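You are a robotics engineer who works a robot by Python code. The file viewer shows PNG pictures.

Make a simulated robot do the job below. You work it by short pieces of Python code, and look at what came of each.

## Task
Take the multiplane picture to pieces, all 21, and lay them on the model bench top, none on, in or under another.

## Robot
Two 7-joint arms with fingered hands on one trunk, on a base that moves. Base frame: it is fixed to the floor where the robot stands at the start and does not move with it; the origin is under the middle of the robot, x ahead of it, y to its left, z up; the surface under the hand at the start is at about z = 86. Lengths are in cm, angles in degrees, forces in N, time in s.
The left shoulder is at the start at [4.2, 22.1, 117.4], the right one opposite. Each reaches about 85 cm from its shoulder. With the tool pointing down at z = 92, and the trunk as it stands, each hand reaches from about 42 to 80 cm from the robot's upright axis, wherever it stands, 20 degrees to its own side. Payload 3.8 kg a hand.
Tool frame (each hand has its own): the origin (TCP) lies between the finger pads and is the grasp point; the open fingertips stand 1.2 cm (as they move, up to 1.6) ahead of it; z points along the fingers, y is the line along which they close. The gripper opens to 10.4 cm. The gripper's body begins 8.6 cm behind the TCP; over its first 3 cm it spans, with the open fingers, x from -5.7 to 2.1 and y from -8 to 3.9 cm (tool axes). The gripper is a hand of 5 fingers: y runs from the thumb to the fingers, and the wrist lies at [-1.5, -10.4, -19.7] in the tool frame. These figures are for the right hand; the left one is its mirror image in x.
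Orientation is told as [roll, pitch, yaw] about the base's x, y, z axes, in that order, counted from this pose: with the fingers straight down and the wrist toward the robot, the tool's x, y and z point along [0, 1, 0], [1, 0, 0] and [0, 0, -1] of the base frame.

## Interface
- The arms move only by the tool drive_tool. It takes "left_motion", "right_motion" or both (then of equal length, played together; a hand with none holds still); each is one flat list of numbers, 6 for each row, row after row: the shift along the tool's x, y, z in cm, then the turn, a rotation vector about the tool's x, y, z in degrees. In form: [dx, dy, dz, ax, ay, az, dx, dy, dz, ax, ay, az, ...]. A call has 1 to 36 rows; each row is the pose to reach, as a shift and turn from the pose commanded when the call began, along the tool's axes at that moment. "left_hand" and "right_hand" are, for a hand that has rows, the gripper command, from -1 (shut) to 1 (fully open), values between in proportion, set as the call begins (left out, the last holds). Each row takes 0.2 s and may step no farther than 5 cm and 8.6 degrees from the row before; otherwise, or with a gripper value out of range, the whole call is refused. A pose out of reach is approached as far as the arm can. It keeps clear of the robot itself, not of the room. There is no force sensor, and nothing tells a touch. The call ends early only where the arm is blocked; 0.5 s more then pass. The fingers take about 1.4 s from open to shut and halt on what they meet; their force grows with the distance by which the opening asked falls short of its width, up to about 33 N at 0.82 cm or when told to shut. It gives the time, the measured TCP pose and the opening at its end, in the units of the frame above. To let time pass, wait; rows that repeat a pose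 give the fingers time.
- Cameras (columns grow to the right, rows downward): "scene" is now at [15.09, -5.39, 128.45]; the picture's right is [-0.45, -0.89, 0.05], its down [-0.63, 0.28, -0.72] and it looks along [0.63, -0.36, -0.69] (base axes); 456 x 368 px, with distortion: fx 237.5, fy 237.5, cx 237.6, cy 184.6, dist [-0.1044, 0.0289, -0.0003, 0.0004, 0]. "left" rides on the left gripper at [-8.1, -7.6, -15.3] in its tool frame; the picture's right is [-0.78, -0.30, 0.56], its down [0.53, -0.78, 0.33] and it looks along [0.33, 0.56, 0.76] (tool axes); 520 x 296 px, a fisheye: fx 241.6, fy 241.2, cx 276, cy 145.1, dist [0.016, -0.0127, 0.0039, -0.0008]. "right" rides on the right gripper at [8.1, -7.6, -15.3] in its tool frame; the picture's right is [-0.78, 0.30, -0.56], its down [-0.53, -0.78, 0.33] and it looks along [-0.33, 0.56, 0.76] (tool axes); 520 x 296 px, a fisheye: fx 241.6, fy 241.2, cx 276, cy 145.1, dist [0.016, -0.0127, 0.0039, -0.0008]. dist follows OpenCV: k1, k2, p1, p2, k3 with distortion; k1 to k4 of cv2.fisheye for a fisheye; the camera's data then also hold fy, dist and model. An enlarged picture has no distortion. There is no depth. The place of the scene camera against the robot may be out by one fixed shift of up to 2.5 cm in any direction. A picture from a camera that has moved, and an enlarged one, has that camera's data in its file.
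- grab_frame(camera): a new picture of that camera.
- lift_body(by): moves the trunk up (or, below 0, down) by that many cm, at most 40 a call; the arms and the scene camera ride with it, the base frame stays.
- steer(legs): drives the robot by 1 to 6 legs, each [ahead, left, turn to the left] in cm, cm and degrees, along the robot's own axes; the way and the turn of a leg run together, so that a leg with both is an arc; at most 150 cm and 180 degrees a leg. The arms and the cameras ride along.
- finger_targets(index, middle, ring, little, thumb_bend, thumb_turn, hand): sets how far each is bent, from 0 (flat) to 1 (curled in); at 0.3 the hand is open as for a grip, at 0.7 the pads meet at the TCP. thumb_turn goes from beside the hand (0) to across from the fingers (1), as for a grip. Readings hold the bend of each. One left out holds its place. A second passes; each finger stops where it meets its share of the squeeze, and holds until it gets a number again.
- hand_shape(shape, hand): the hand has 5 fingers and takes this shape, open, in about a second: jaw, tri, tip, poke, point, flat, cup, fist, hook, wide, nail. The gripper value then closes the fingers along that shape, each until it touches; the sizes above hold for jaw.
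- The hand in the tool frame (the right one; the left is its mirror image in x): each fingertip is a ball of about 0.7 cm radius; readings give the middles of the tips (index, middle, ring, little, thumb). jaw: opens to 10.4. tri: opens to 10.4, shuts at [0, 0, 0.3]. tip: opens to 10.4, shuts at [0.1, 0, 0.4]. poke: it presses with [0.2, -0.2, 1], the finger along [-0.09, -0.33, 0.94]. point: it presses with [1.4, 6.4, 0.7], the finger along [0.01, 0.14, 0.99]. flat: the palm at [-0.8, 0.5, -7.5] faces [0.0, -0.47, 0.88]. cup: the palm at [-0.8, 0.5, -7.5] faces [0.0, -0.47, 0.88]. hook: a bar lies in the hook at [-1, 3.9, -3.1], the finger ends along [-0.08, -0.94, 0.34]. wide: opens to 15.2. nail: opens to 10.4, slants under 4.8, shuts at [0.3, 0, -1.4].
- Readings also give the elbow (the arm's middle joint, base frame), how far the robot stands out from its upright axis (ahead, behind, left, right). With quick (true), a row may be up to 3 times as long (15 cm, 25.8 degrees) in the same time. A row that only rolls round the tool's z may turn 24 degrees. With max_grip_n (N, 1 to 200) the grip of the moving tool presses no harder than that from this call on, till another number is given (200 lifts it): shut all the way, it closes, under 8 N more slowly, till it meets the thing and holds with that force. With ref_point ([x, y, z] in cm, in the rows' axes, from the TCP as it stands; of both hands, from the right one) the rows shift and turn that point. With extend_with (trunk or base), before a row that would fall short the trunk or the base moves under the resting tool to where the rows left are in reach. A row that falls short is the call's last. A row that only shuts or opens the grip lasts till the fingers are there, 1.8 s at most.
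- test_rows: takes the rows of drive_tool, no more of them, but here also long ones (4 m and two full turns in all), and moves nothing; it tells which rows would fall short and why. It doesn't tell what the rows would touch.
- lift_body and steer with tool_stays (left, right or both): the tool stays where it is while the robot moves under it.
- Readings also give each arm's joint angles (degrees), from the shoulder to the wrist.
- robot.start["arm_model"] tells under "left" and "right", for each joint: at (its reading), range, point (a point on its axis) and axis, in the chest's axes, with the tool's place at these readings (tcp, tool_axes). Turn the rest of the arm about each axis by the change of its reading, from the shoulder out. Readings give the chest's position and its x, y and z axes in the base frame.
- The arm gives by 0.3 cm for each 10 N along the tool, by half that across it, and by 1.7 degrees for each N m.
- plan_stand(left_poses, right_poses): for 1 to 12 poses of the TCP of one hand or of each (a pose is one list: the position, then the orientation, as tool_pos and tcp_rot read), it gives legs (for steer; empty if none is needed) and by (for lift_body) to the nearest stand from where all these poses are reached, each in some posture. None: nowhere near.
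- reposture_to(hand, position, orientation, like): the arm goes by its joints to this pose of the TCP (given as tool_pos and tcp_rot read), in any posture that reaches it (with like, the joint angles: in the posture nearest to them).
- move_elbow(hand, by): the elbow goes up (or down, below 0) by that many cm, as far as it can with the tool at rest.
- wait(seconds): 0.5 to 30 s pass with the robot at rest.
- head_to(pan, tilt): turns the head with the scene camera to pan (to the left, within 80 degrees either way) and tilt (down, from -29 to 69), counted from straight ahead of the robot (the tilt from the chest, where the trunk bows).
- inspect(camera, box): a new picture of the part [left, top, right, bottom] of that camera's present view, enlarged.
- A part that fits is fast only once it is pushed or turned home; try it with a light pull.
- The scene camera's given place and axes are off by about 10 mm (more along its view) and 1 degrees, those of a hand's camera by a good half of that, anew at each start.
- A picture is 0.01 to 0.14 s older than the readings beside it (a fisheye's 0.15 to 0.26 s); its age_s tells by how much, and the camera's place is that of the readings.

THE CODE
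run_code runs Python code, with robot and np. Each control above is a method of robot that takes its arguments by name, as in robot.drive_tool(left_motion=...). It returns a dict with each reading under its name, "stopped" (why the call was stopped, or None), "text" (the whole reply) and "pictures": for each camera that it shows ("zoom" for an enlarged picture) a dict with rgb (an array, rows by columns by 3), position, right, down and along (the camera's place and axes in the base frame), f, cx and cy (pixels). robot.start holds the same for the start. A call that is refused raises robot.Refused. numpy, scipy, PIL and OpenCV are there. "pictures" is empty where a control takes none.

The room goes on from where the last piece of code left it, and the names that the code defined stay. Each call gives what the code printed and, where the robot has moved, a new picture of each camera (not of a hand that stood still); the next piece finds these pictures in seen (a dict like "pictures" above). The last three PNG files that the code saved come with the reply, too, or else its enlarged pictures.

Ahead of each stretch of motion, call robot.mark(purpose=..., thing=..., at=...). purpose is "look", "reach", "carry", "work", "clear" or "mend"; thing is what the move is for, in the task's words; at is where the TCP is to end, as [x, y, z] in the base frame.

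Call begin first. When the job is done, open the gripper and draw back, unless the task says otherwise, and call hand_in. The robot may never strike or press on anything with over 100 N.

Request:
begin()

```text
The code runs in /workdir/runs/start0.
time: 0.0
left_tool_pos: [48.89, -9.4, 117.28]
left_tcp_rot: [0.0, 0.0, 0.0]
left_opening: 10.37
left_shape: jaw
left_bend: [0.3, 0.3, 0.3, 0.3, 0.3, 0.97]
left_fingertips: [[-0.56, 5.86, 0.35], [1.15, 5.91, 0.35], [2.84, 5.95, -0.02], [4.25, 5.68, -1.89], [0.07, -5.94, 0.22]]
left_joint angles: [104.7, 3.9, -65.8, 85.9, 58.3, -107.2, 70.9]
left_elbow: [32.97, 21.8, 122.71]
right_tool_pos: [33.14, -38.27, 116.53]
right_tcp_rot: [0.0, 0.0, 0.0]
right_opening: 10.34
right_shape: jaw
right_bend: [0.3, 0.3, 0.3, 0.3, 0.3, 0.97]
right_fingertips: [[0.57, 5.8, 0.25], [-1.09, 5.93, 0.38], [-2.77, 5.96, -0.03], [-4.3, 5.74, -1.87], [0.02, -5.94, 0.24]]
right_joint angles: [18.4, 66.9, 42.9, 129.9, 83.1, -115.2, 25.2]
right_elbow: [8.22, -49.9, 108.55]
trunk travel left (down, up): [-25.0, 20.6]
robot x, y, heading: [0.06, -0.13, -0.1]
stands out: [56.4, 31.6, 29.4, 57.0]
chest position: [0.24, -0.07, 117.74]
chest axes: [[0.9936, 0.0, -0.113], [0.0, 1.0, 0.0001], [0.113, -0.0001, 0.9936]]
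head pan, tilt: [-27.1, 38.0]
at 0 s; pictures: scene, right, left
```

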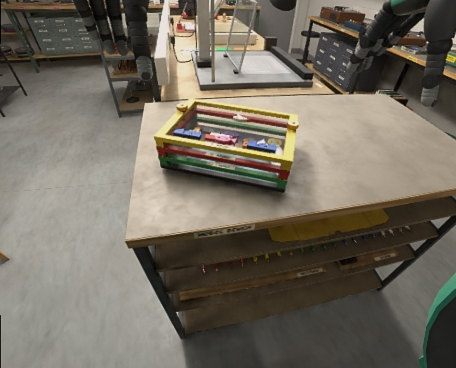

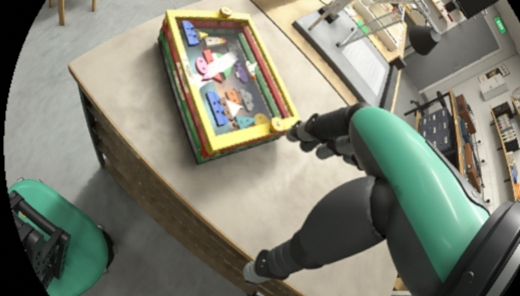

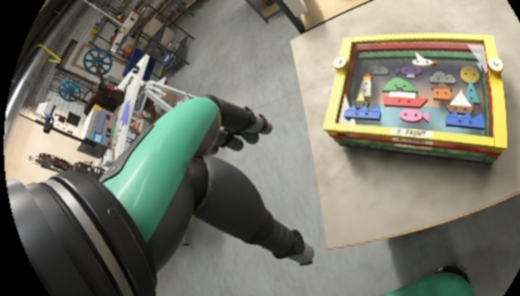

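```python
print(robot.start.keys())
for c,p in robot.start['pictures'].items():
    print(c,{k:(v if k!='rgb' else v.shape) for k,v in p.items()})
r=robot.inspect(camera='scene',box=[145,85,315,205])
r=robot.inspect(camera='left',box=[315,20,515,175])
r=robot.inspect(camera='right',box=[145,0,315,170])
print(r['text'])
print(robot.start['arm_model'])
```

```text
dict_keys(['stopped', 'text', 'time', 'left_tool_pos', 'left_tcp_rot', 'left_opening', 'left_shape', 'left_bend', 'left_fingertips', 'left_joint angles', 'left_elbow', 'right_tool_pos', 'right_tcp_rot', 'right_opening', 'right_shape', 'right_bend', 'right_fingertips', 'right_joint angles', 'right_elbow', 'trunk travel left (down, up)', 'robot x, y, heading', 'stands out', 'chest position', 'chest axes', 'head pan, tilt', 'pictures', 'arm_model'])
scene {'position': array([ 15.09,  -5.39, 128.45]), 'right': array([-0.4529, -0.8901,  0.0514]), 'down': array([-0.6332,  0.2806, -0.7213]), 'along': array([ 0.6276, -0.3592, -0.6907]), 'f': 237.5, 'cx': 237.6, 'cy': 184.6, 'fy': 237.5, 'dist': array([-0.1044,  0.0289, -0.0003,  0.0004,  0.    ]), 'model': 'radial', 'age_s': 0.103, 'rgb': (368, 456, 3)}
right {'position': array([ 25.47, -30.13, 131.65]), 'right': array([ 0.2952, -0.7761,  0.5572]), 'down': array([-0.7771, -0.5343, -0.3324]), 'along': array([ 0.5558, -0.335 , -0.7609]), 'f': 241.6, 'cx': 276.0, 'cy': 145.1, 'fy': 241.2, 'dist': array([ 0.016 , -0.0127,  0.0039, -0.0008]), 'model': 'fisheye', 'age_s': 0.218, 'rgb': (296, 520, 3)}
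left {'position': array([ 41.32, -17.46, 132.53]), 'right': array([-0.2951, -0.777 , -0.5561]), 'down': array([-0.7784,  0.533 , -0.3317]), 'along': array([ 0.5542,  0.3349, -0.762 ]), 'f': 241.6, 'cx': 276.0, 'cy': 145.1, 'fy': 241.2, 'dist': array([ 0.016 , -0.0127,  0.0039, -0.0008]), 'model': 'fisheye', 'age_s': 0.181, 'rgb': (296, 520, 3)}
2.43 times; it has an f, cx and cy of its own
{'left': {'at': [104.72, 3.86, -65.76, 85.92, 58.29, -107.2, 70.93], 'range': [[-66.0, 170.0], [-23.0, 147.0], [-147.0, 147.0], [2.0, 144.0], [-164.0, 164.0], [-115.0, 115.0], [-172.0, 172.0]], 'point': [[3.97, 15.22, 0.02], [3.97, 22.13, 0.02], [12.43, 22.71, 2.24], [32.02, 21.4, 8.65], [35.12, 12.31, 13.82], [35.65, -7.82, 23.41], [39.43, -7.82, 19.42]], 'axis': [[0.0, -1.0, 0.0001], [-0.2543, 0.0001, 0.9671], [-0.9649, -0.0673, -0.2537], [0.2586, -0.4097, -0.8748], [-0.0236, 0.9026, -0.4297], [-0.6857, -0.3275, -0.6501], [-0.688, -0.0001, 0.7257]], 'slides': [False, False, False, False, False, False, False], 'tcp': [48.25, -9.32, 4.99], 'tool_axes': [[-0.0007, 1.0, -0.0004], [0.9936, 0.0007, 0.1127], [0.1127, -0.0004, -0.9936]]}, 'right': {'at': [18.4, 66.93, 42.89, 129.88, 83.14, -115.17, 25.18], 'range': [[-66.0, 170.0], [-23.0, 147.0], [-147.0, 147.0], [2.0, 144.0], [-164.0, 164.0], [-115.0, 115.0], [-172.0, 172.0]], 'point': [[3.97, -15.19, 0.03], [3.97, -22.09, 0.03], [5.06, -30.16, -3.23], [9.06, -49.75, -8.39], [13.45, -48.3, 1.49], [20.19, -39.71, 20.93], [23.98, -39.71, 16.94]], 'axis': [[0.0, -1.0, 0.0001], [-0.9488, 0.0, -0.3158], [0.1237, -0.9201, -0.3717], [-0.8587, -0.287, 0.4246], [0.3023, 0.3854, 0.8718], [0.3083, -0.905, 0.2932], [0.6878, -0.0008, -0.7259]], 'slides': [False, False, False, False, False, False, False], 'tcp': [32.79, -38.22, 2.51], 'tool_axes': [[0.0006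, 1.0, -0.0005], [0.9937, -0.0005, 0.1125], [0.1125, -0.0006, -0.9937]]}}
at 0 s; pictures: 002_zoom.png, 003_zoom.png, 004_zoom.png
```

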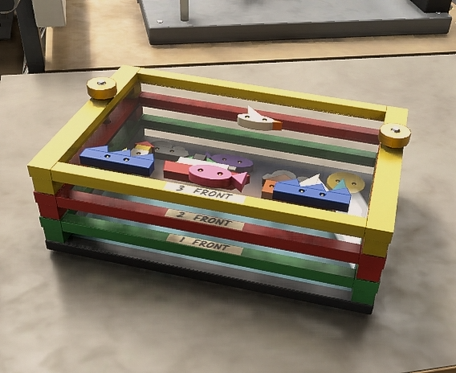

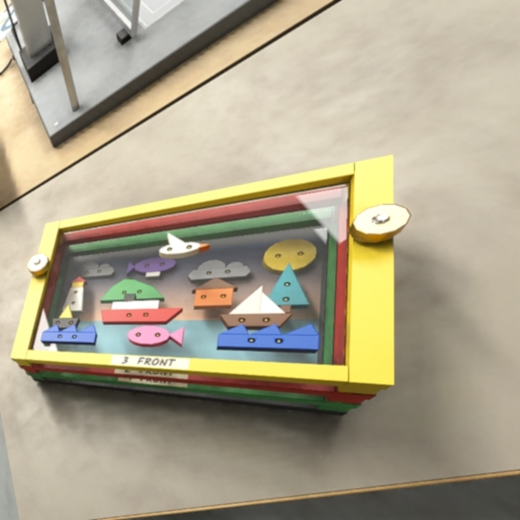

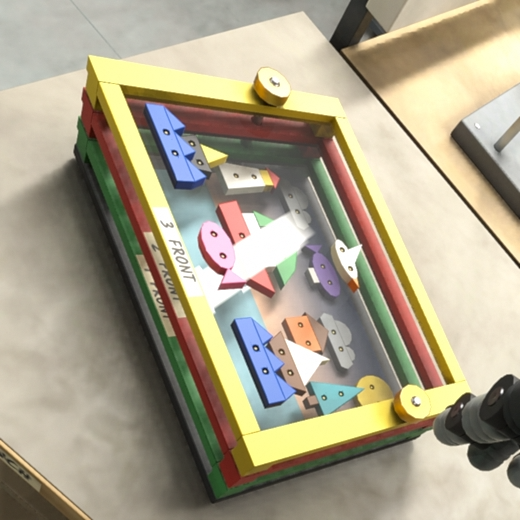

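```python
r=robot.inspect(camera='left',box=[330,40,420,130])
r=robot.inspect(camera='left',box=[410,40,510,140])
r=robot.inspect(camera='scene',box=[240,105,310,195])
```

```text
at 0 s; pictures: 005_zoom.png, 006_zoom.png, 007_zoom.png
```

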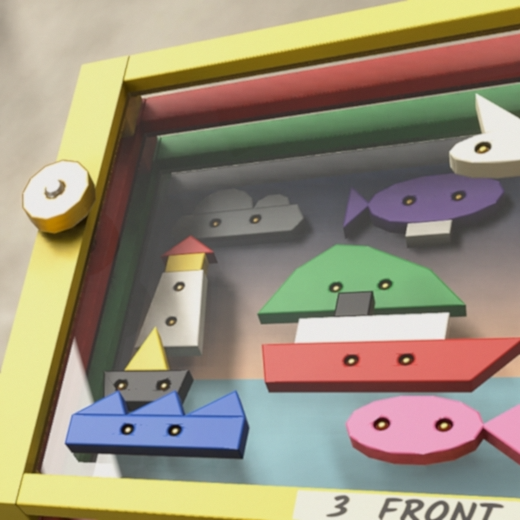

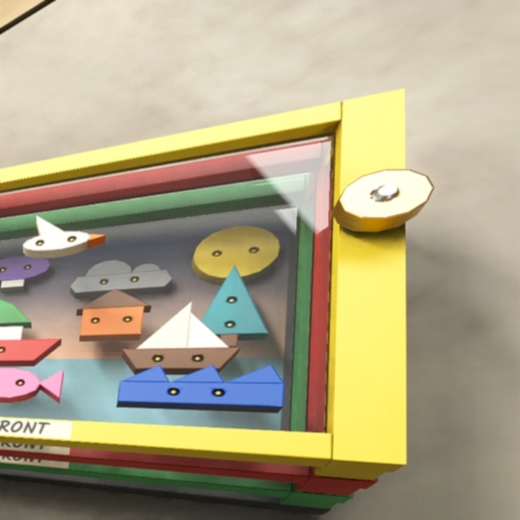

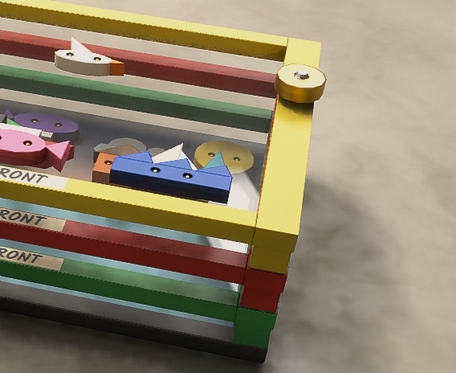

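```python
r=robot.inspect(camera='right',box=[245,95,305,155])
r=robot.inspect(camera='right',box=[150,5,240,95])
r=robot.inspect(camera='scene',box=[150,92,220,172])
```

```text
at 0 s; pictures: 008_zoom.png, 009_zoom.png, 010_zoom.png
```

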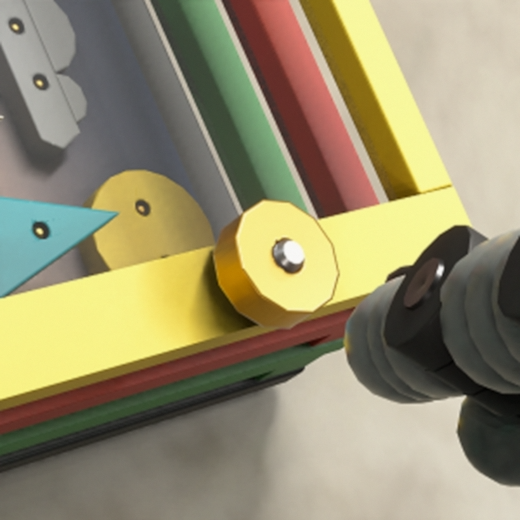

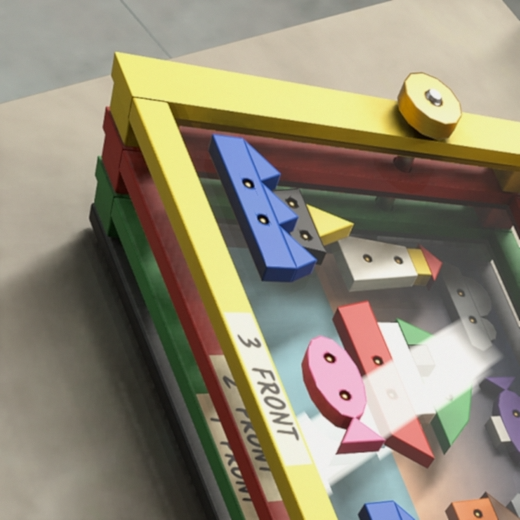

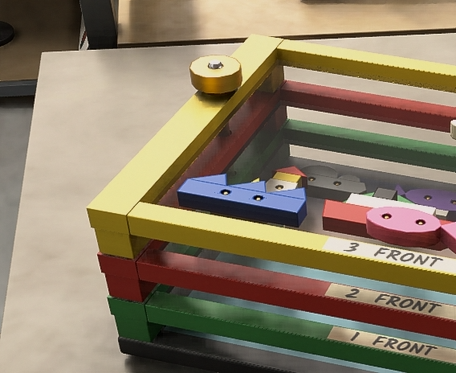

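```python
import cv2, numpy as np
from scipy.spatial.transform import Rotation as Rot
from PIL import Image
np.set_printoptions(precision=2,suppress=True,linewidth=160)
def ray(p,u,v):
    f=p['f'];fy=p.get('fy',f)
    K=np.array([[f,0,p['cx']],[0,fy,p['cy']],[0,0,1.]])
    m=p.get('model')
    pt=np.array([[[u,v]]],float)
    if m=='fisheye':
        x=(u-p['cx'])/f;y=(v-p['cy'])/fy;td=np.hypot(x,y);t=td;k=p['dist']
        for i in range(20):
            t=td/(1+k[0]*t**2+k[1]*t**4+k[2]*t**6+k[3]*t**8)
        s=np.sin(t)/max(td,1e-9); d=np.array([x*s,y*s,np.cos(t)])
    elif m=='radial':
        x,y=cv2.undistortPointsIter(pt,K,np.array(p['dist']),None,None,(3,50,1e-9))[0,0]; d=np.array([x,y,1])
    else:
        d=np.array([(u-p['cx'])/f,(v-p['cy'])/fy,1])
    w=d[0]*np.array(p['right'])+d[1]*np.array(p['down'])+d[2]*np.array(p['along'])
    return np.array(p['position'],float),w/np.linalg.norm(w)
def proj(p,P):
    P=np.atleast_2d(np.array(P,float))-p['position']
    c=np.stack([P@p['right'],P@p['down'],P@p['along']],1)
    f=p['f'];fy=p.get('fy',f);m=p.get('model')
    if m=='fisheye':
        r=np.hypot(c[:,0],c[:,1]);t=np.arctan2(r,c[:,2]);k=p['dist']
        td=t*(1+k[0]*t**2+k[1]*t**4+k[2]*t**6+k[3]*t**8)
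        x=c[:,0]*td/np.maximum(r,1e-9);y=c[:,1]*td/np.maximum(r,1e-9)
    else:
        x=c[:,0]/c[:,2];y=c[:,1]/c[:,2]
        if m=='radial':
            k1,k2,p1,p2,k3=p['dist'];r2=x*x+y*y;g=1+k1*r2+k2*r2**2+k3*r2**3
            x,y=x*g+2*p1*x*y+p2*(r2+2*x*x),y*g+p1*(r2+2*y*y)+2*p2*x*y
    return np.stack([f*x+p['cx'],fy*y+p['cy']],1)
def onz(p,u,v,z):
    o,d=ray(p,u,v);return o+d*(z-o[2])/d[2]
def tri(*obs):
    A=np.zeros((3,3));b=np.zeros(3);R=[]
    for p,u,v in obs:
        o,d=ray(p,u,v);M=np.eye(3)-np.outer(d,d);A+=M;b+=M@o;R.append((o,M))
    X=np.linalg.solve(A,b)
    return X,[round(float(np.linalg.norm(M@(X-o))),2) for o,M in R]
def zoom(cam,box):
    return robot.inspect(camera=cam,box=[int(b) for b in box])['pictures']['zoom']
S0=zoom('scene',[145,85,315,205]);L0=zoom('left',[315,20,515,175]);R0=zoom('right',[145,0,315,170])
print({k:(v if k!='rgb' else v.shape) for k,v in S0.items()})
pts={'nutL':((101,83),(38,262),(273,84)),'nutR':((396,130),(382,218),(416,401)),
'cFL':((28,164),(11,357),(88,56)),'cFR':((392,233),(394,385),(246,470)),'cBL':((122,66),(46,223),(339,98)),'cBR':((407,108),(393,156),(462,381)),
'waveL1':((106,154),(61,334),(164,141)),'waveR2':((316,194),(279,341),(268,368)),'fish1':((207,172),(139,336),(213,234))}
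for k,(a,b,c) in pts.items():
    print(k,tri((S0,*a),(L0,*b),(R0,*c)),tri((L0,*b),(R0,*c)))
```

```text
{'position': array([ 15.09,  -5.39, 128.45]), 'right': array([-0.45, -0.89,  0.05]), 'down': array([-0.63,  0.28, -0.72]), 'along': array([ 0.63, -0.36, -0.69]), 'f': 617.4, 'cx': 249.0, 'cy': 292.9, 'age_s': 0.103, 'rgb': (373, 456, 3)}
nutL (array([ 72.99, -20.78,  99.45]), [1.19, 0.23, 0.99]) (array([ 74.68, -20.97,  97.3 ]), [0.03, 0.03])
nutR (array([ 54.74, -42.97,  99.09]), [0.97, 0.89, 1.07]) (array([ 56.37, -44.64,  95.68]), [0.2, 0.2])
cFL (array([ 63.82, -11.27,  97.8 ]), [1.12, 0.32, 0.97]) (array([ 64.84, -11.06,  95.86]), [0.3, 0.3])
cFR (array([ 43.66, -34.86,  97.31]), [0.96, 0.79, 1.39]) (array([ 44.4 , -35.95,  93.26]), [0.35, 0.35])
cBL (array([ 79.89, -25.03,  97.81]), [1.05, 0.42, 0.81]) (array([ 81.41, -25.37,  96.06]), [0.19, 0.19])
cBR (array([ 58.48, -46.44,  99.48]), [0.62, 0.64, 0.38]) (array([ 59.61, -47.21,  97.82]), [0.02, 0.02])
waveL1 (array([ 62.54, -17.92,  97.69]), [1.39, 0.21, 1.45]) (array([ 64.42, -17.84,  94.35]), [0.4, 0.4])
waveR2 (array([ 50.58, -32.33,  97.48]), [0.99, 0.44, 1.1]) (array([ 51.37, -33.1 ,  94.71]), [0.12, 0.12])
fish1 (array([ 57.1 , -24.53,  97.91]), [0.69, 0.45, 0.88]) (array([ 58.48, -24.62,  95.23]), [0.01, 0.01])
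at 0 s; pictures: 011_zoom.png, 012_zoom.png, 013_zoom.png
```

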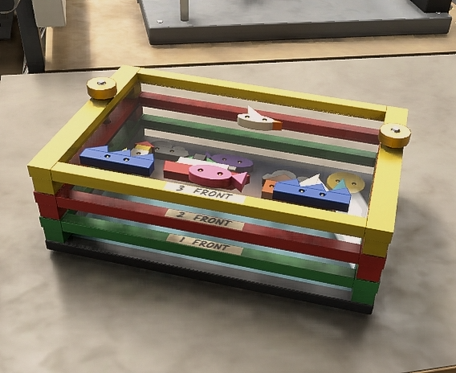

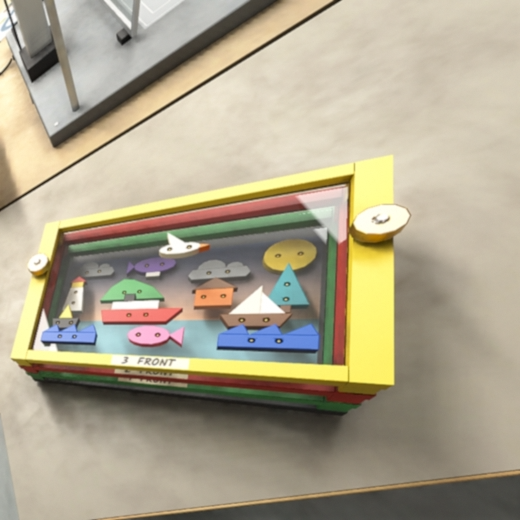

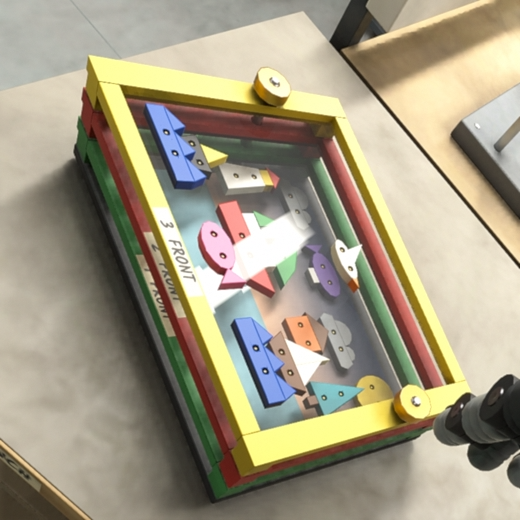

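```python
P0=robot.start['pictures']
for n,uv in {'nearL':(126,241),'farL':(145,103),'farR?':(390,94),'front':(455,190),'right':(455,139)}.items():
    print(n,onz(P0['scene'],*uv,86))
print(onz(P0['right'],68,66,86),onz(P0['right'],231,-3,86),onz(P0['left'],329,247,86),onz(P0['left'],291,41,86))
robot.mark(purpose='look',thing='model bench top',at=[33.1,-38.3,116.5])
r=robot.head_to(pan=-55,tilt=40)
print(r['text'])
```

```text
nearL [48.02  1.28 86.  ]
farL [111.13 -14.81  86.  ]
farR? [  81.96 -130.24   86.  ]
front [ 25.71 -84.84  86.  ]
right [  41.99 -117.82   86.  ]
[45.26  0.29 86.  ] [ 99.4  -15.13  86.  ] [47.08  0.08 86.  ] [105.59 -14.69  86.  ]
time: 1.3
left_tool_pos: [48.88, -9.4, 117.28]
left_tcp_rot: [0.0, 0.0, 0.0]
left_opening: 10.37
left_shape: jaw
left_bend: [0.3, 0.3, 0.3, 0.3, 0.3, 0.97]
left_fingertips: [[-0.56, 5.86, 0.35], [1.15, 5.91, 0.35], [2.84, 5.95, -0.02], [4.25, 5.68, -1.89], [0.07, -5.94, 0.22]]
left_joint angles: [104.7, 3.9, -65.8, 85.9, 58.3, -107.2, 70.9]
left_elbow: [32.97, 21.8, 122.71]
right_tool_pos: [33.13, -38.27, 116.53]
right_tcp_rot: [0.0, 0.0, 0.0]
right_opening: 10.34
right_shape: jaw
right_bend: [0.3, 0.3, 0.3, 0.3, 0.3, 0.97]
right_fingertips: [[0.57, 5.8, 0.25], [-1.09, 5.93, 0.38], [-2.77, 5.96, -0.03], [-4.3, 5.74, -1.87], [0.02, -5.94, 0.24]]
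right_joint angles: [18.4, 66.9, 42.9, 129.9, 83.1, -115.2, 25.2]
right_elbow: [8.22, -49.9, 108.55]
trunk travel left (down, up): [-25.0, 20.6]
robot x, y, heading: [0.06, -0.13, -0.1]
stands out: [56.4, 31.6, 29.4, 57.0]
chest position: [0.23, -0.07, 117.74]
chest axes: [[0.9936, 0.0, -0.1129], [0.0, 1.0, 0.0001], [0.1129, -0.0001, 0.9936]]
head pan, tilt: [-55.0, 40.1]
at 1 s; pictures: scene
```

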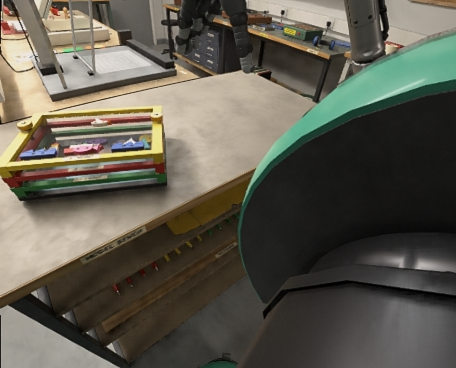

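```python
P1=seen['scene']
S1=zoom('scene',[0,85,180,215])
S1b=zoom('scene',[190,40,340,190])
for n,uv in {'far':(243,71),'rightedge':(316,103),'front':(253,172),'front2':(5,302),'back':(5,125)}.items():
    print(n,onz(P1,*uv,86))
print({k:(v if k!='rgb' else v.shape) for k,v in P1.items()})
```

```text
far [  82.8  -123.14   86.  ]
rightedge [  37.09 -114.75   86.  ]
front [ 33.19 -55.02  86.  ]
front2 [46.97  0.56 86.  ]
back [108.71 -20.78  86.  ]
{'position': array([ 11.2 ,  -9.49, 128.46]), 'right': array([-0.81, -0.57,  0.09]), 'down': array([-0.45,  0.53, -0.72]), 'along': array([ 0.36, -0.63, -0.69]), 'f': 237.5, 'cx': 237.6, 'cy': 184.6, 'fy': 237.5, 'dist': array([-0.1 ,  0.03, -0.  ,  0.  ,  0.  ]), 'model': 'radial', 'age_s': 0.09, 'rgb': (368, 456, 3)}
at 1 s; pictures: 016_zoom.png, 017_zoom.png
```

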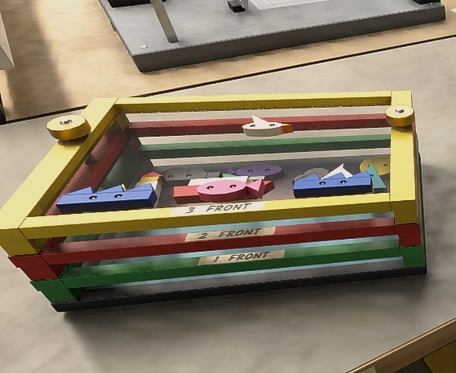

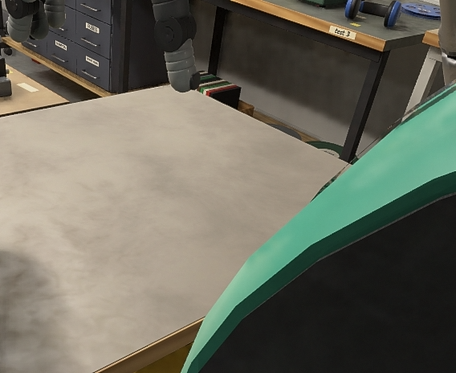

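```python
from scipy.optimize import least_squares
AM=robot.start['arm_model']
R0T=np.array([[0,1,0],[1,0,0],[0,0,-1.]]).T
def Rm(rpy): return Rot.from_euler('xyz',rpy,degrees=True).as_matrix()@R0T
def rpy_of(R): return Rot.from_matrix(R@R0T.T).as_euler('xyz',degrees=True)
def fk(h,q,full=False):
    m=AM[h];R=np.eye(3);t=np.zeros(3);pts=[];axs=[]
    for i in range(7):
        a=np.array(m['axis'][i]);a=a/np.linalg.norm(a);p=np.array(m['point'][i])
        pts.append(R@p+t);axs.append(R@a)
        Ri=Rot.from_rotvec(a*np.radians(q[i]-m['at'][i])).as_matrix()
        t=R@(p-Ri@p)+t;R=R@Ri
    P=R@np.array(m['tcp'])+t;RR=R@np.array(m['tool_axes']).T
    return (P,RR,np.array(pts),np.array(axs)) if full else (P,RR)
def ik(h,P,R,q0,it=60):
    lo,hi=np.array(AM[h]['range']).T;q=np.array(q0,float)
    for k in range(it):
        p,r,pts,axs=fk(h,q,True)
        e=np.r_[P-p,20*Rot.from_matrix(R@r.T).as_rotvec()]
        if np.linalg.norm(e)<0.03:break
        J=np.vstack([np.cross(axs,p-pts).T,20*axs.T])
        act=np.ones(7,bool)
        for _ in range(3):
            Ja=J*act;dq=np.degrees(Ja.T@np.linalg.solve(Ja@Ja.T+1.0*np.eye(6),e))
            bad=((q<=lo+1.01)&(dq<0))|((q>=hi-1.01)&(dq>0))
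            if not bad.any():break
            act&=~bad
        dq*=min(1,20/max(np.abs(dq).max(),1e-9));q=np.clip(q+dq,lo+1,hi-1)
    return q,np.linalg.norm(e)
st=robot.start
CP=np.array(st['chest position']);CA=np.array(st['chest axes']).T
for h in['left','right']:
    p,r=fk(h,st[h+'_joint angles']);print(CP+CA@p,rpy_of(CA@r))
def yawrange(h,P,dz=0):
    c=CP+[0,0,dz];out=[]
    y0=20 if h=='right' else -20
    q,e=ik(h,CA.T@(np.array(P)-c),CA.T@Rm([0,0,y0]),AM[h]['at'],200)
    if e>0.1:return None
    for s in(-1,1):
        qq=q.copy();y=y0
        while abs(y-y0)<300:
            q2,e=ik(h,CA.T@(np.array(P)-c),CA.T@Rm([0,0,y+s*10]),qq)
            if e>0.1:break
            qq=q2;y+=s*10
        out.append(y)
    return out
for z in[98,88]:
  print('z',z)
  for x in[40,50,60,70,80]:
    print(x,[yawrange('right',[x,y,z]) for y in[30,15,0,-15,-30,-45,-60]])
```

```text
[ 48.77  -9.35 117.21] [0.03 0.06 0.08]
[ 33.1  -38.3  116.52] [-0.03  0.03 -0.07]
z 98
40 [None, None, [-120, 250], [-110, 240], [-120, 210], [-150, 180], [-180, 100]]
50 [None, None, [-130, 200], [-130, 210], [-140, 190], [-170, 130], [-140, 50]]
60 [None, None, [-80, 110], [-120, 120], [-130, 100], [-120, 60], None]
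70 [None, None, None, [-60, 60], [-70, 40], None, None]
80 [None, None, None, None, None, None, None]
z 88
40 [None, [-60, 180], [-80, 250], [-70, 240], [-100, 220], [-240, 180], [-200, 90]]
50 [None, [-40, 130], [-130, 210], [-80, 210], [-110, 190], [-200, 130], [-140, 40]]
60 [None, [-20, 80], [-80, 100], [-110, 110], [-130, 90], [-120, 60], None]
70 [None, None, [-20, 50], [-60, 50], [-70, 40], None, None]
80 [None, None, None, None, None, None, None]
at 1 s; pictures: none, as the robot has not moved
```

```python
Rb=zoom('right',[0,100,200,296])
Lb=zoom('left',[340,200,520,296])
for z in (15,25,35,45):
    print(z,[onz(P0['right'],*uv,z) for uv in[(113,255),(104,222),(70,200),(30,181),(95,285)]],[onz(P0['left'],*uv,z) for uv in[(470,285),(440,272),(400,285)]], onz(P1,215,362,z))
print(onz(P0['scene'],183,337,0),onz(P0['scene'],381,290,0),onz(P0['right'],104,168,0))
```

```text
15 [array([ 12.75, -28.03,  15.  ]), array([ 23.81, -17.95,  15.  ]), array([23.3 ,  0.81, 15.  ]), array([18.34, 23.15, 15.  ]), array([ -4.17, -25.98,  15.  ])] [array([  7.97, -27.18,  15.  ]), array([ 20.94, -17.06,  15.  ]), array([23.97,  1.78, 15.  ])] [ 18.97 -23.06  15.  ]
25 [array([ 13.84, -28.21,  25.  ]), array([ 23.95, -19.  ,  25.  ]), array([23.49, -1.84, 25.  ]), array([18.95, 18.59, 25.  ]), array([ -1.63, -26.33,  25.  ])] [array([ 10.81, -26.35,  25.  ]), array([ 22.67, -17.09,  25.  ]), array([25.45,  0.14, 25.  ])] [ 18.29 -21.86  25.  ]
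35 [array([ 14.93, -28.39,  35.  ]), array([ 24.1 , -20.04,  35.  ]), array([23.67, -4.49, 35.  ]), array([19.56, 14.02, 35.  ]), array([  0.91, -26.69,  35.  ])] [array([ 13.65, -25.52,  35.  ]), array([ 24.41, -17.12,  35.  ]), array([26.92, -1.5 , 35.  ])] [ 17.6  -20.67  35.  ]
45 [array([ 16.02, -28.57,  45.  ]), array([ 24.24, -21.08,  45.  ]), array([23.86, -7.15, 45.  ]), array([20.17,  9.45, 45.  ]), array([  3.45, -27.05,  45.  ])] [array([ 16.49, -24.7 ,  45.  ]), array([ 26.14, -17.16,  45.  ]), array([28.4 , -3.13, 45.  ])] [ 16.92 -19.47  45.  ]
[48.67 -0.59  0.  ] [  20.45 -107.92    0.  ] [47.41 -2.22  0.  ]
at 1 s; pictures: 018_zoom.png, 019_zoom.png
```

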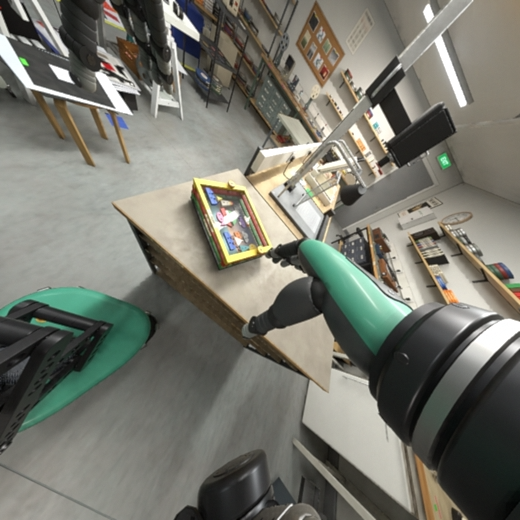

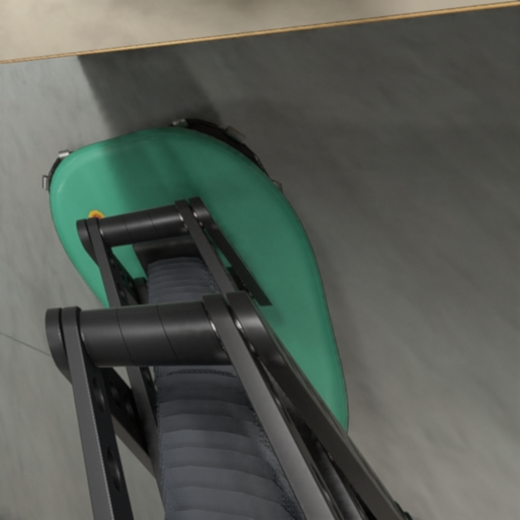

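```python
print(onz(Rb,112,203,86),onz(Rb,329,391,86),onz(Rb,238,169,86),onz(Rb,334,320,86))
print([onz(Lb,*uv,86) for uv in[(0,62),(260,33),(519,3)]])
print(onz(Rb,157,320,10),onz(Rb,147,345,10),onz(Lb,180,120,15),onz(Lb,235,128,15),onz(Lb,65,152,15),onz(Lb,45,180,15))
E0=zoom('scene',[0,250,100,340])
```

```text
[45.37  0.49 86.  ] [  18.82 -107.28   86.  ] [106.39 -14.85  86.  ] [  52.83 -114.08   86.  ]
[array([46.74,  0.21, 86.  ]), array([ 39.01, -29.51,  86.  ]), array([ 35.12, -44.81,  86.  ])]
[ 18.46 -25.1   10.  ] [  4.15 -29.19  10.  ] [ 22.47 -17.58  15.  ] [ 17.88 -27.89  15.  ] [22.63 17.95 15.  ] [17.2  28.36 15.  ]
at 1 s; pictures: 020_zoom.png
```

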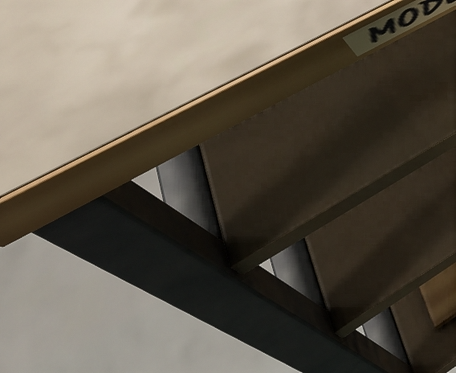

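```python
HB=-14.3
EV=np.array([np.cos(np.radians(HB)),np.sin(np.radians(HB)),0]);EU=np.array([EV[1],-EV[0],0]);OB=np.array([46.3,0.3,0])
def B(u,v,z): return OB+u*EU+v*EV+np.array([0,0,z])
def toB(P): P=np.array(P)-OB;return np.array([P@EU,P@EV,P[2]])
ST=dict(r)  if False else None
def upd(r):
    global ST
    ST=r;return r
def leg_to(xy,hd):
    x,y,h=ST['robot x, y, heading'];th=np.radians(hd-h);a=np.radians(h)+th/2
    d=np.array(xy[:2])-[x,y];s=1 if abs(th)<1e-6 else np.sin(th/2)/(th/2)
    return [float((d[0]*np.cos(a)+d[1]*np.sin(a))/s),float((-d[0]*np.sin(a)+d[1]*np.cos(a))/s),float(hd-h)]
upd(robot.start)
leg=leg_to(B(33,-33,0),HB);print(leg)
robot.mark(purpose='reach',thing='multiplane picture',at=[51,-44.5,117.3])
r=upd(robot.steer(legs=[leg]))
r=upd(robot.head_to(pan=-3,tilt=36))
print(r['text'])
```

```text
[9.018751737767916, -22.50363639491647, -14.200000000000001]
time: 5.1
left_tool_pos: [51.27, -44.37, 117.22]
left_tcp_rot: [0.0, 0.0, -14.3]
left_opening: 10.37
left_shape: jaw
left_bend: [0.3, 0.3, 0.3, 0.3, 0.3, 0.97]
left_fingertips: [[-0.56, 5.86, 0.35], [1.15, 5.91, 0.35], [2.84, 5.95, -0.02], [4.25, 5.68, -1.89], [0.07, -5.94, 0.22]]
left_joint angles: [104.7, 3.9, -65.8, 85.9, 58.3, -107.2, 70.9]
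left_elbow: [43.61, -10.35, 122.99]
right_tool_pos: [28.83, -68.43, 116.42]
right_tcp_rot: [-0.1, 0.0, -14.3]
right_opening: 10.34
right_shape: jaw
right_bend: [0.3, 0.3, 0.3, 0.3, 0.3, 0.97]
right_fingertips: [[0.57, 5.8, 0.25], [-1.09, 5.93, 0.38], [-2.77, 5.96, -0.03], [-4.3, 5.74, -1.87], [0.02, -5.94, 0.24]]
right_joint angles: [18.4, 66.9, 42.9, 129.9, 83.2, -115.2, 25.2]
right_elbow: [2.13, -73.63, 108.47]
trunk travel left (down, up): [-25.0, 20.6]
robot x, y, heading: [6.31, -23.48, -14.6]
stands out: [56.4, 38.8, 35.2, 57.0]
chest position: [6.57, -23.36, 117.81]
chest axes: [[0.9625, -0.2468, -0.1129], [0.2484, 0.9687, 0.0002], [0.1094, -0.0282, 0.9936]]
head pan, tilt: [-3.1, 35.9]
at 5 s; pictures: scene, right, left
```

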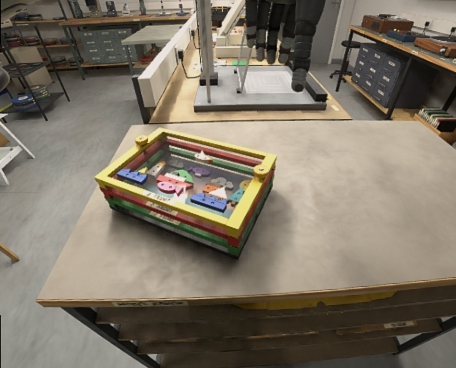

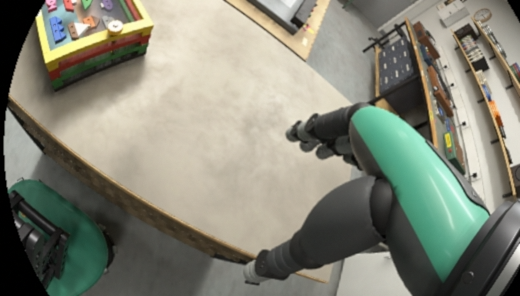

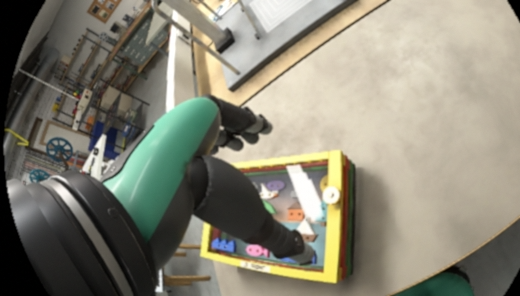

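```python
P2=dict(seen)
S2=zoom('scene',[88,115,288,270]);L2=zoom('left',[195,130,370,296]);R2=zoom('right',[30,0,165,100])
```

```text
at 5 s; pictures: 024_zoom.png, 025_zoom.png, 026_zoom.png
```

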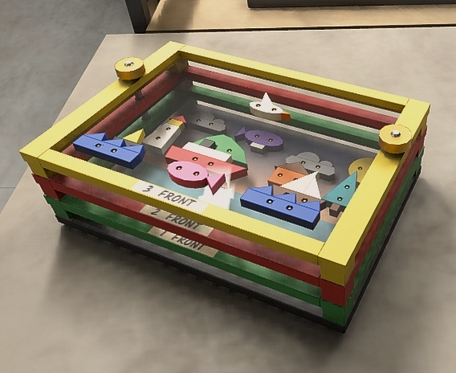

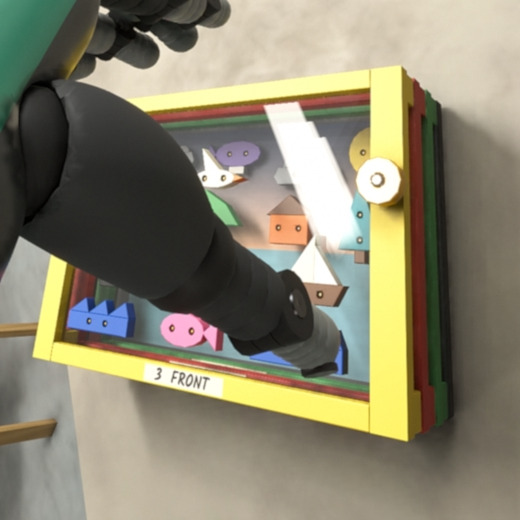

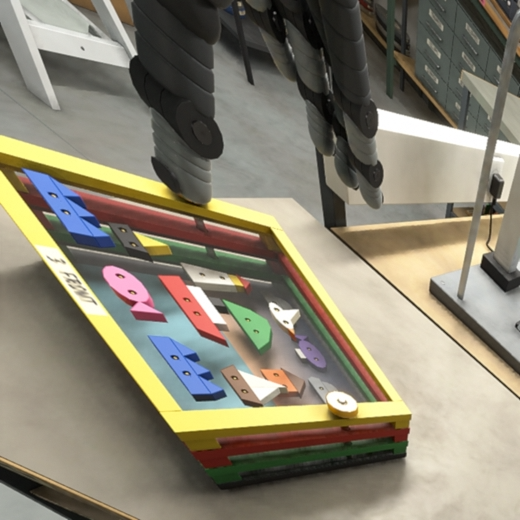

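```python
S2a=zoom('scene',[205,185,280,262]);S2b=zoom('scene',[90,125,170,215]);R2a=zoom('right',[85,5,160,70])
```

```text
at 5 s; pictures: 027_zoom.png, 028_zoom.png, 029_zoom.png
```

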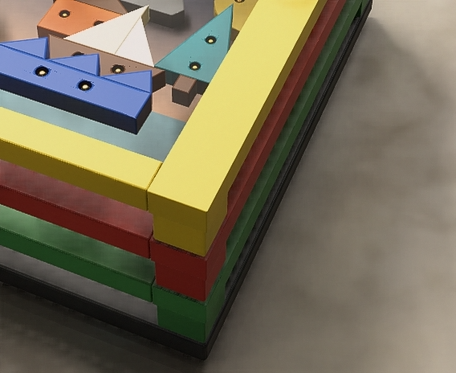

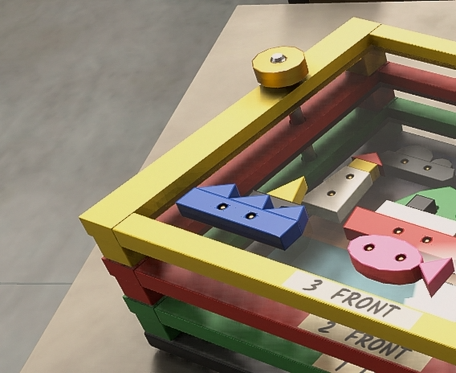

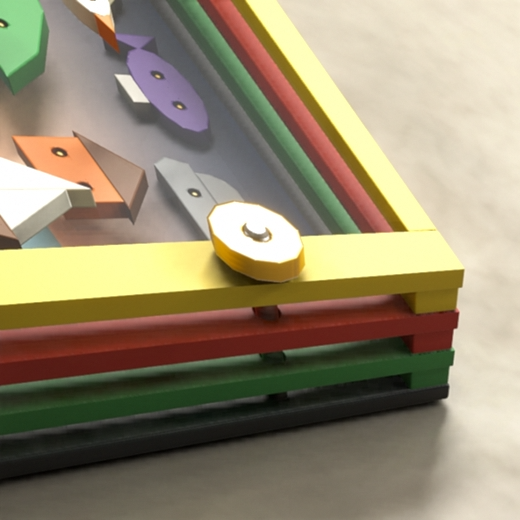

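```python
from PIL import ImageDraw
def refine(p,u,v,r=5):
    im=p['rgb'].astype(float)
    for _ in range(3):
        x0,y0=int(round(u)),int(round(v))
        c=im[y0-r:y0+r+1,x0-r:x0+r+1]
        yy,xx=np.mgrid[-r:r+1,-r:r+1];rr=np.hypot(xx,yy)
        ring=c[(rr>r-1)&(rr<=r+.3)];bg=np.median(ring,0)
        d=np.linalg.norm(c-bg,axis=2)*(rr<=r-.5);w=np.clip(d/ (0.5*d.max()),0,1)**2
        u=x0+(w*xx).sum()/w.sum();v=y0+(w*yy).sum()/w.sum()
    return u,v
def sheet(items,name,half=16,k=5,cols=8):
    n=len(items);rows=(n+cols-1)//cols;W=2*half*k
    out=Image.new('RGB',(cols*W,rows*W))
    for i,(lab,p,u,v) in enumerate(items):
        M=np.array([[k,0,W/2-k*u],[0,k,W/2-k*v]],float)
        c=Image.fromarray(cv2.warpAffine(p['rgb'],M,(W,W),flags=cv2.INTER_CUBIC));d=ImageDraw.Draw(c)
        for a,b in((-25,-8),(8,25)):
            d.line([W/2+a,W/2,W/2+b,W/2],fill=(255,0,255));d.line([W/2,W/2+a,W/2,W/2+b],fill=(255,0,255))
        d.text((2,2),lab,fill=(0,255,255));out.paste(c,((i%cols)*W,(i//cols)*W))
    out.save(name)
VIEW={'S0':('scene',S0),'L0':('left',L0),'R0':('right',R0),'S1':('scene',S1),'S2':('scene',S2),'L2':('left',L2),'R2':('right',R2)}
OBS={
'S0':dict(nutL=(101,83),nutR=(396,130),cFL=(28,164),cFR=(392,233),cBL=(122,66),cBR=(407,108),waveL1=(106,154),waveL2=(128,157),waveR1=(292,191),waveR2=(316,194),fish1=(205,172),fish2=(224,175),gull1=(246,117),gull2=(263,119),bFR=(373,311),bFL=(46,249)),
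'L0':dict(nutL=(37,263),nutR=(382,218),cFL=(11,357),cFR=(394,385),cBL=(46,223),cBR=(393,156),waveL1=(60,334),waveL2=(76,334),waveR1=(252,340),waveR2=(279,341),fish1=(139,335),fish2=(159,336),gull1=(169,250),gull2=(189,248),house1=(203,298),house2=(224,297),sun1=(278,255),sun2=(302,254),tree1=(287,284),tree2=(286,301),ship1=(129,316),ship2=(146,315),hill1=(124,293),hill2=(141,292),light1=(77,294),light2=(74,304),boat1=(242,320),boat2=(268,320),air1=(146,266),air2=(162,265),cloudR1=(207,272),cloudR2=(228,271)),
'R0':dict(nutL=(273,84),nutR=(416,401),cFL=(88,56),cFR=(246,470),cBL=(339,98),cBR=(462,381),waveL1=(166,136),waveL2=(173,154),waveR1=(256,348),waveR2=(266,369),fish1=(214,234),fish2=(223,254),gull1=(341,255),gull2=(349,272),house1=(301,325),house2=(308,341),sun1=(370,387),tree1=(339,393),tree2=(321,395),light1=(249,177),light2=(232,177),air1=(321,266),air2=(327,279),cloudR1=(333,331),cloudR2=(340,348),boat1=(279,349),boat2=(289,368),bFR=(214,503)),
'S1':dict(nutL=(66,123),nutR=(401,112),cFR=(415,198),cBL=(95,98),cBR=(411,91),waveL1=(98,197),waveL2=(122,195),waveR1=(323,183),waveR2=(341,182),fish1=(217,187),fish2=(234,185),gull1=(254,128),gull2=(269,127)),
'S2':dict(nutL=(129,64),nutR=(396,133),cFL=(20,149),cFR=(349,265),cBL=(172,42),cBR=(431,103),waveL1=(98,143),waveL2=(114,148),waveR1=(269,200),waveR2=(292,206),fish1=(178,166),fish2=(196,172),gull1=(259,106),gull2=(274,110),tree1=(350,186),tree2=(342,199),house1=(279,173),bFR=(343,334),bFL=(56,222)),
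'L2':dict(nutR=(377,180),cFL=(33,357),cFR=(408,441),cBR=(402,66),waveL1=(88,321),waveL2=(104,322),fish1=(172,328),fish2=(191,330),gull1=(206,178),gull2=(224,177),house1=(279,228),house2=(298,228),tree1=(360,214),tree2=(360,234),sun1=(364,152),air1=(229,154),air2=(246,153),boat2=(320,294)),
'R2':dict(nutR=(342,401),cFR=(175,431),cBL=(273,216),cBR=(411,414),waveL1=(55,195),waveL2=(66,210),waveR1=(174,357),waveR2=(187,375),fish1=(113,276),fish2=(126,290),gull1=(277,312),gull2=(286,323),ship1=(186,299),ship2=(195,311),hill1=(246,319),hill2=(256,333),light1=(220,279),light2=(203,275),house1=(269,376),house2=(279,387),air1=(308,348),air2=(316,357),boat1=(232,378),boat2=(243,393))}
items=[]
for vn,o in OBS.items():
    for k in o:
        if k[-1] in '12': o[k]=refine(VIEW[vn][1],*o[k],r=4)
        else: items.append((vn+k,VIEW[vn][1],*o[k]))
sheet(items,'a.png',half=12,k=6)
sheet([(vn+k,VIEW[vn][1],*o[k]) for vn,o in OBS.items() for k in o if k[-1] in '12'],'b.png',half=8,k=6,cols=13)
```

```text
at 5 s; pictures: a.png, b.png
```

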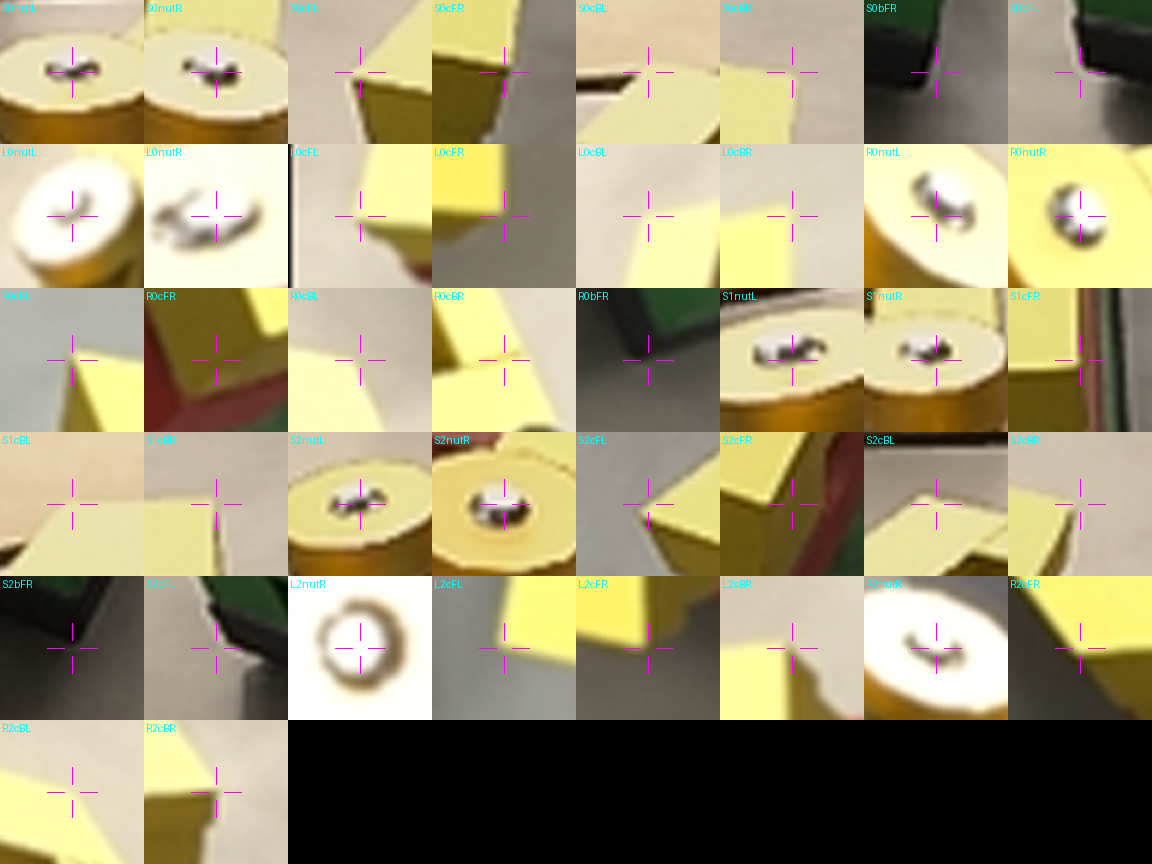

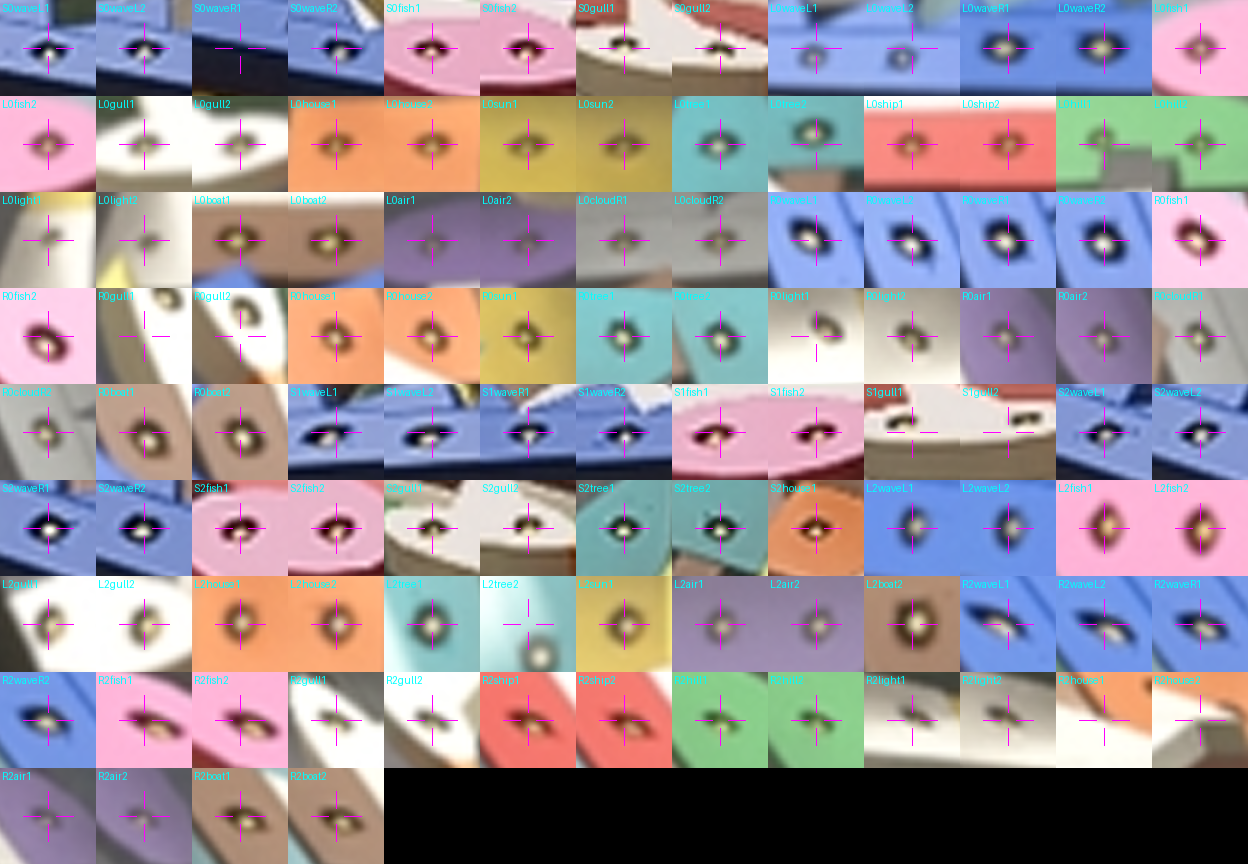

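```python
def adj(v,k,du,dv): OBS[v][k]=(OBS[v][k][0]+du,OBS[v][k][1]+dv)
for v,k,du,dv in [('S0','nutL',0,-1),('S0','nutR',-1,-1),('S0','cFL',-1.5,1),('S0','cFR',.5,0),('S0','cBL',0,-.7),('S0','cBR',1,.7),('S0','bFR',-1.5,2.7),('S0','bFL',0,-1),
('L0','nutL',0,-2),('L0','nutR',0,-.5),('L0','cFL',-.5,1),('L0','cFR',0,-.7),('L0','cBR',0,-2),('R0','nutL',1.7,-3),('R0','nutR',0,-.5),('R0','cFL',0,-1),('R0','cFR',6,-4),('R0','cBL',-1,0),('R0','bFR',0,0),
('S1','nutL',-.5,-2.3),('S1','nutR',-1.6,-2.6),('S1','cFR',0,1),('S1','cBR',0,-1),('S2','nutL',-.5,-1.3),('S2','nutR',-.6,-.5),('S2','cFL',-1.5,1),('S2','cFR',-4,0),('S2','cBL',-2.5,-1.5),('S2','cBR',-1.5,1),('S2','bFR',0,-.3),
('L2','nutR',-.3,-.5),('L2','cFL',-1,0),('L2','cFR',-.5,0),('L2','cBR',-.5,-.5),('R2','nutR',0,-1),('R2','cFR',0,1),('L0','tree2',-1,-2),('L0','hill1',-.5,-1),('L2','tree2',2,5.3),('R0','gull1',3.5,-6.5),('R0','gull2',0.3,-4),('R0','light1',1.6,-1.4),('S1','gull1',-1.8,-1.6),('S1','gull2',3,-2.3),('L0','waveL1',-.3,1.4),('L0','waveL2',-1.8,1.7)]: adj(v,k,du,dv)
for v,k in[('S0','waveR1'),('R0','cBR'),('S1','cBL'),('R2','house1'),('R2','house2'),('S2','bFL'),('S0','bFL')]: del OBS[v][k]
CAL={'scene':np.zeros(9),'left':np.zeros(9),'right':np.zeros(9)}
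def cor(cam,p,c=None):
    c=CAL[cam] if c is None else c
    A=np.array([p['right'],p['down'],p['along']]).T
    A2=A@Rot.from_rotvec(np.radians(c[3:6])).as_matrix()
    q=dict(p);q['position']=np.array(p['position'])+A@c[:3]
    if cam=='scene':
        q['position']=q['position']+Rot.from_euler('z',p.get('hd',HB),degrees=True).apply(c[6:9])
    q['right'],q['down'],q['along']=A2.T
    return q
S0['hd']=0;S1['hd']=0
# the zoom pictures look along the camera's axis for scene, but may be turned for the fisheyes
print(np.array(L0['along']),np.array(P0['left']['along']),np.array(R2['along']),np.array(P2['right']['along']))
```

```text
[ 0.55  0.33 -0.76] [ 0.55  0.33 -0.76] [ 0.45 -0.46 -0.76] [ 0.45 -0.46 -0.76]
at 5 s; pictures: none, as the robot has not moved
```

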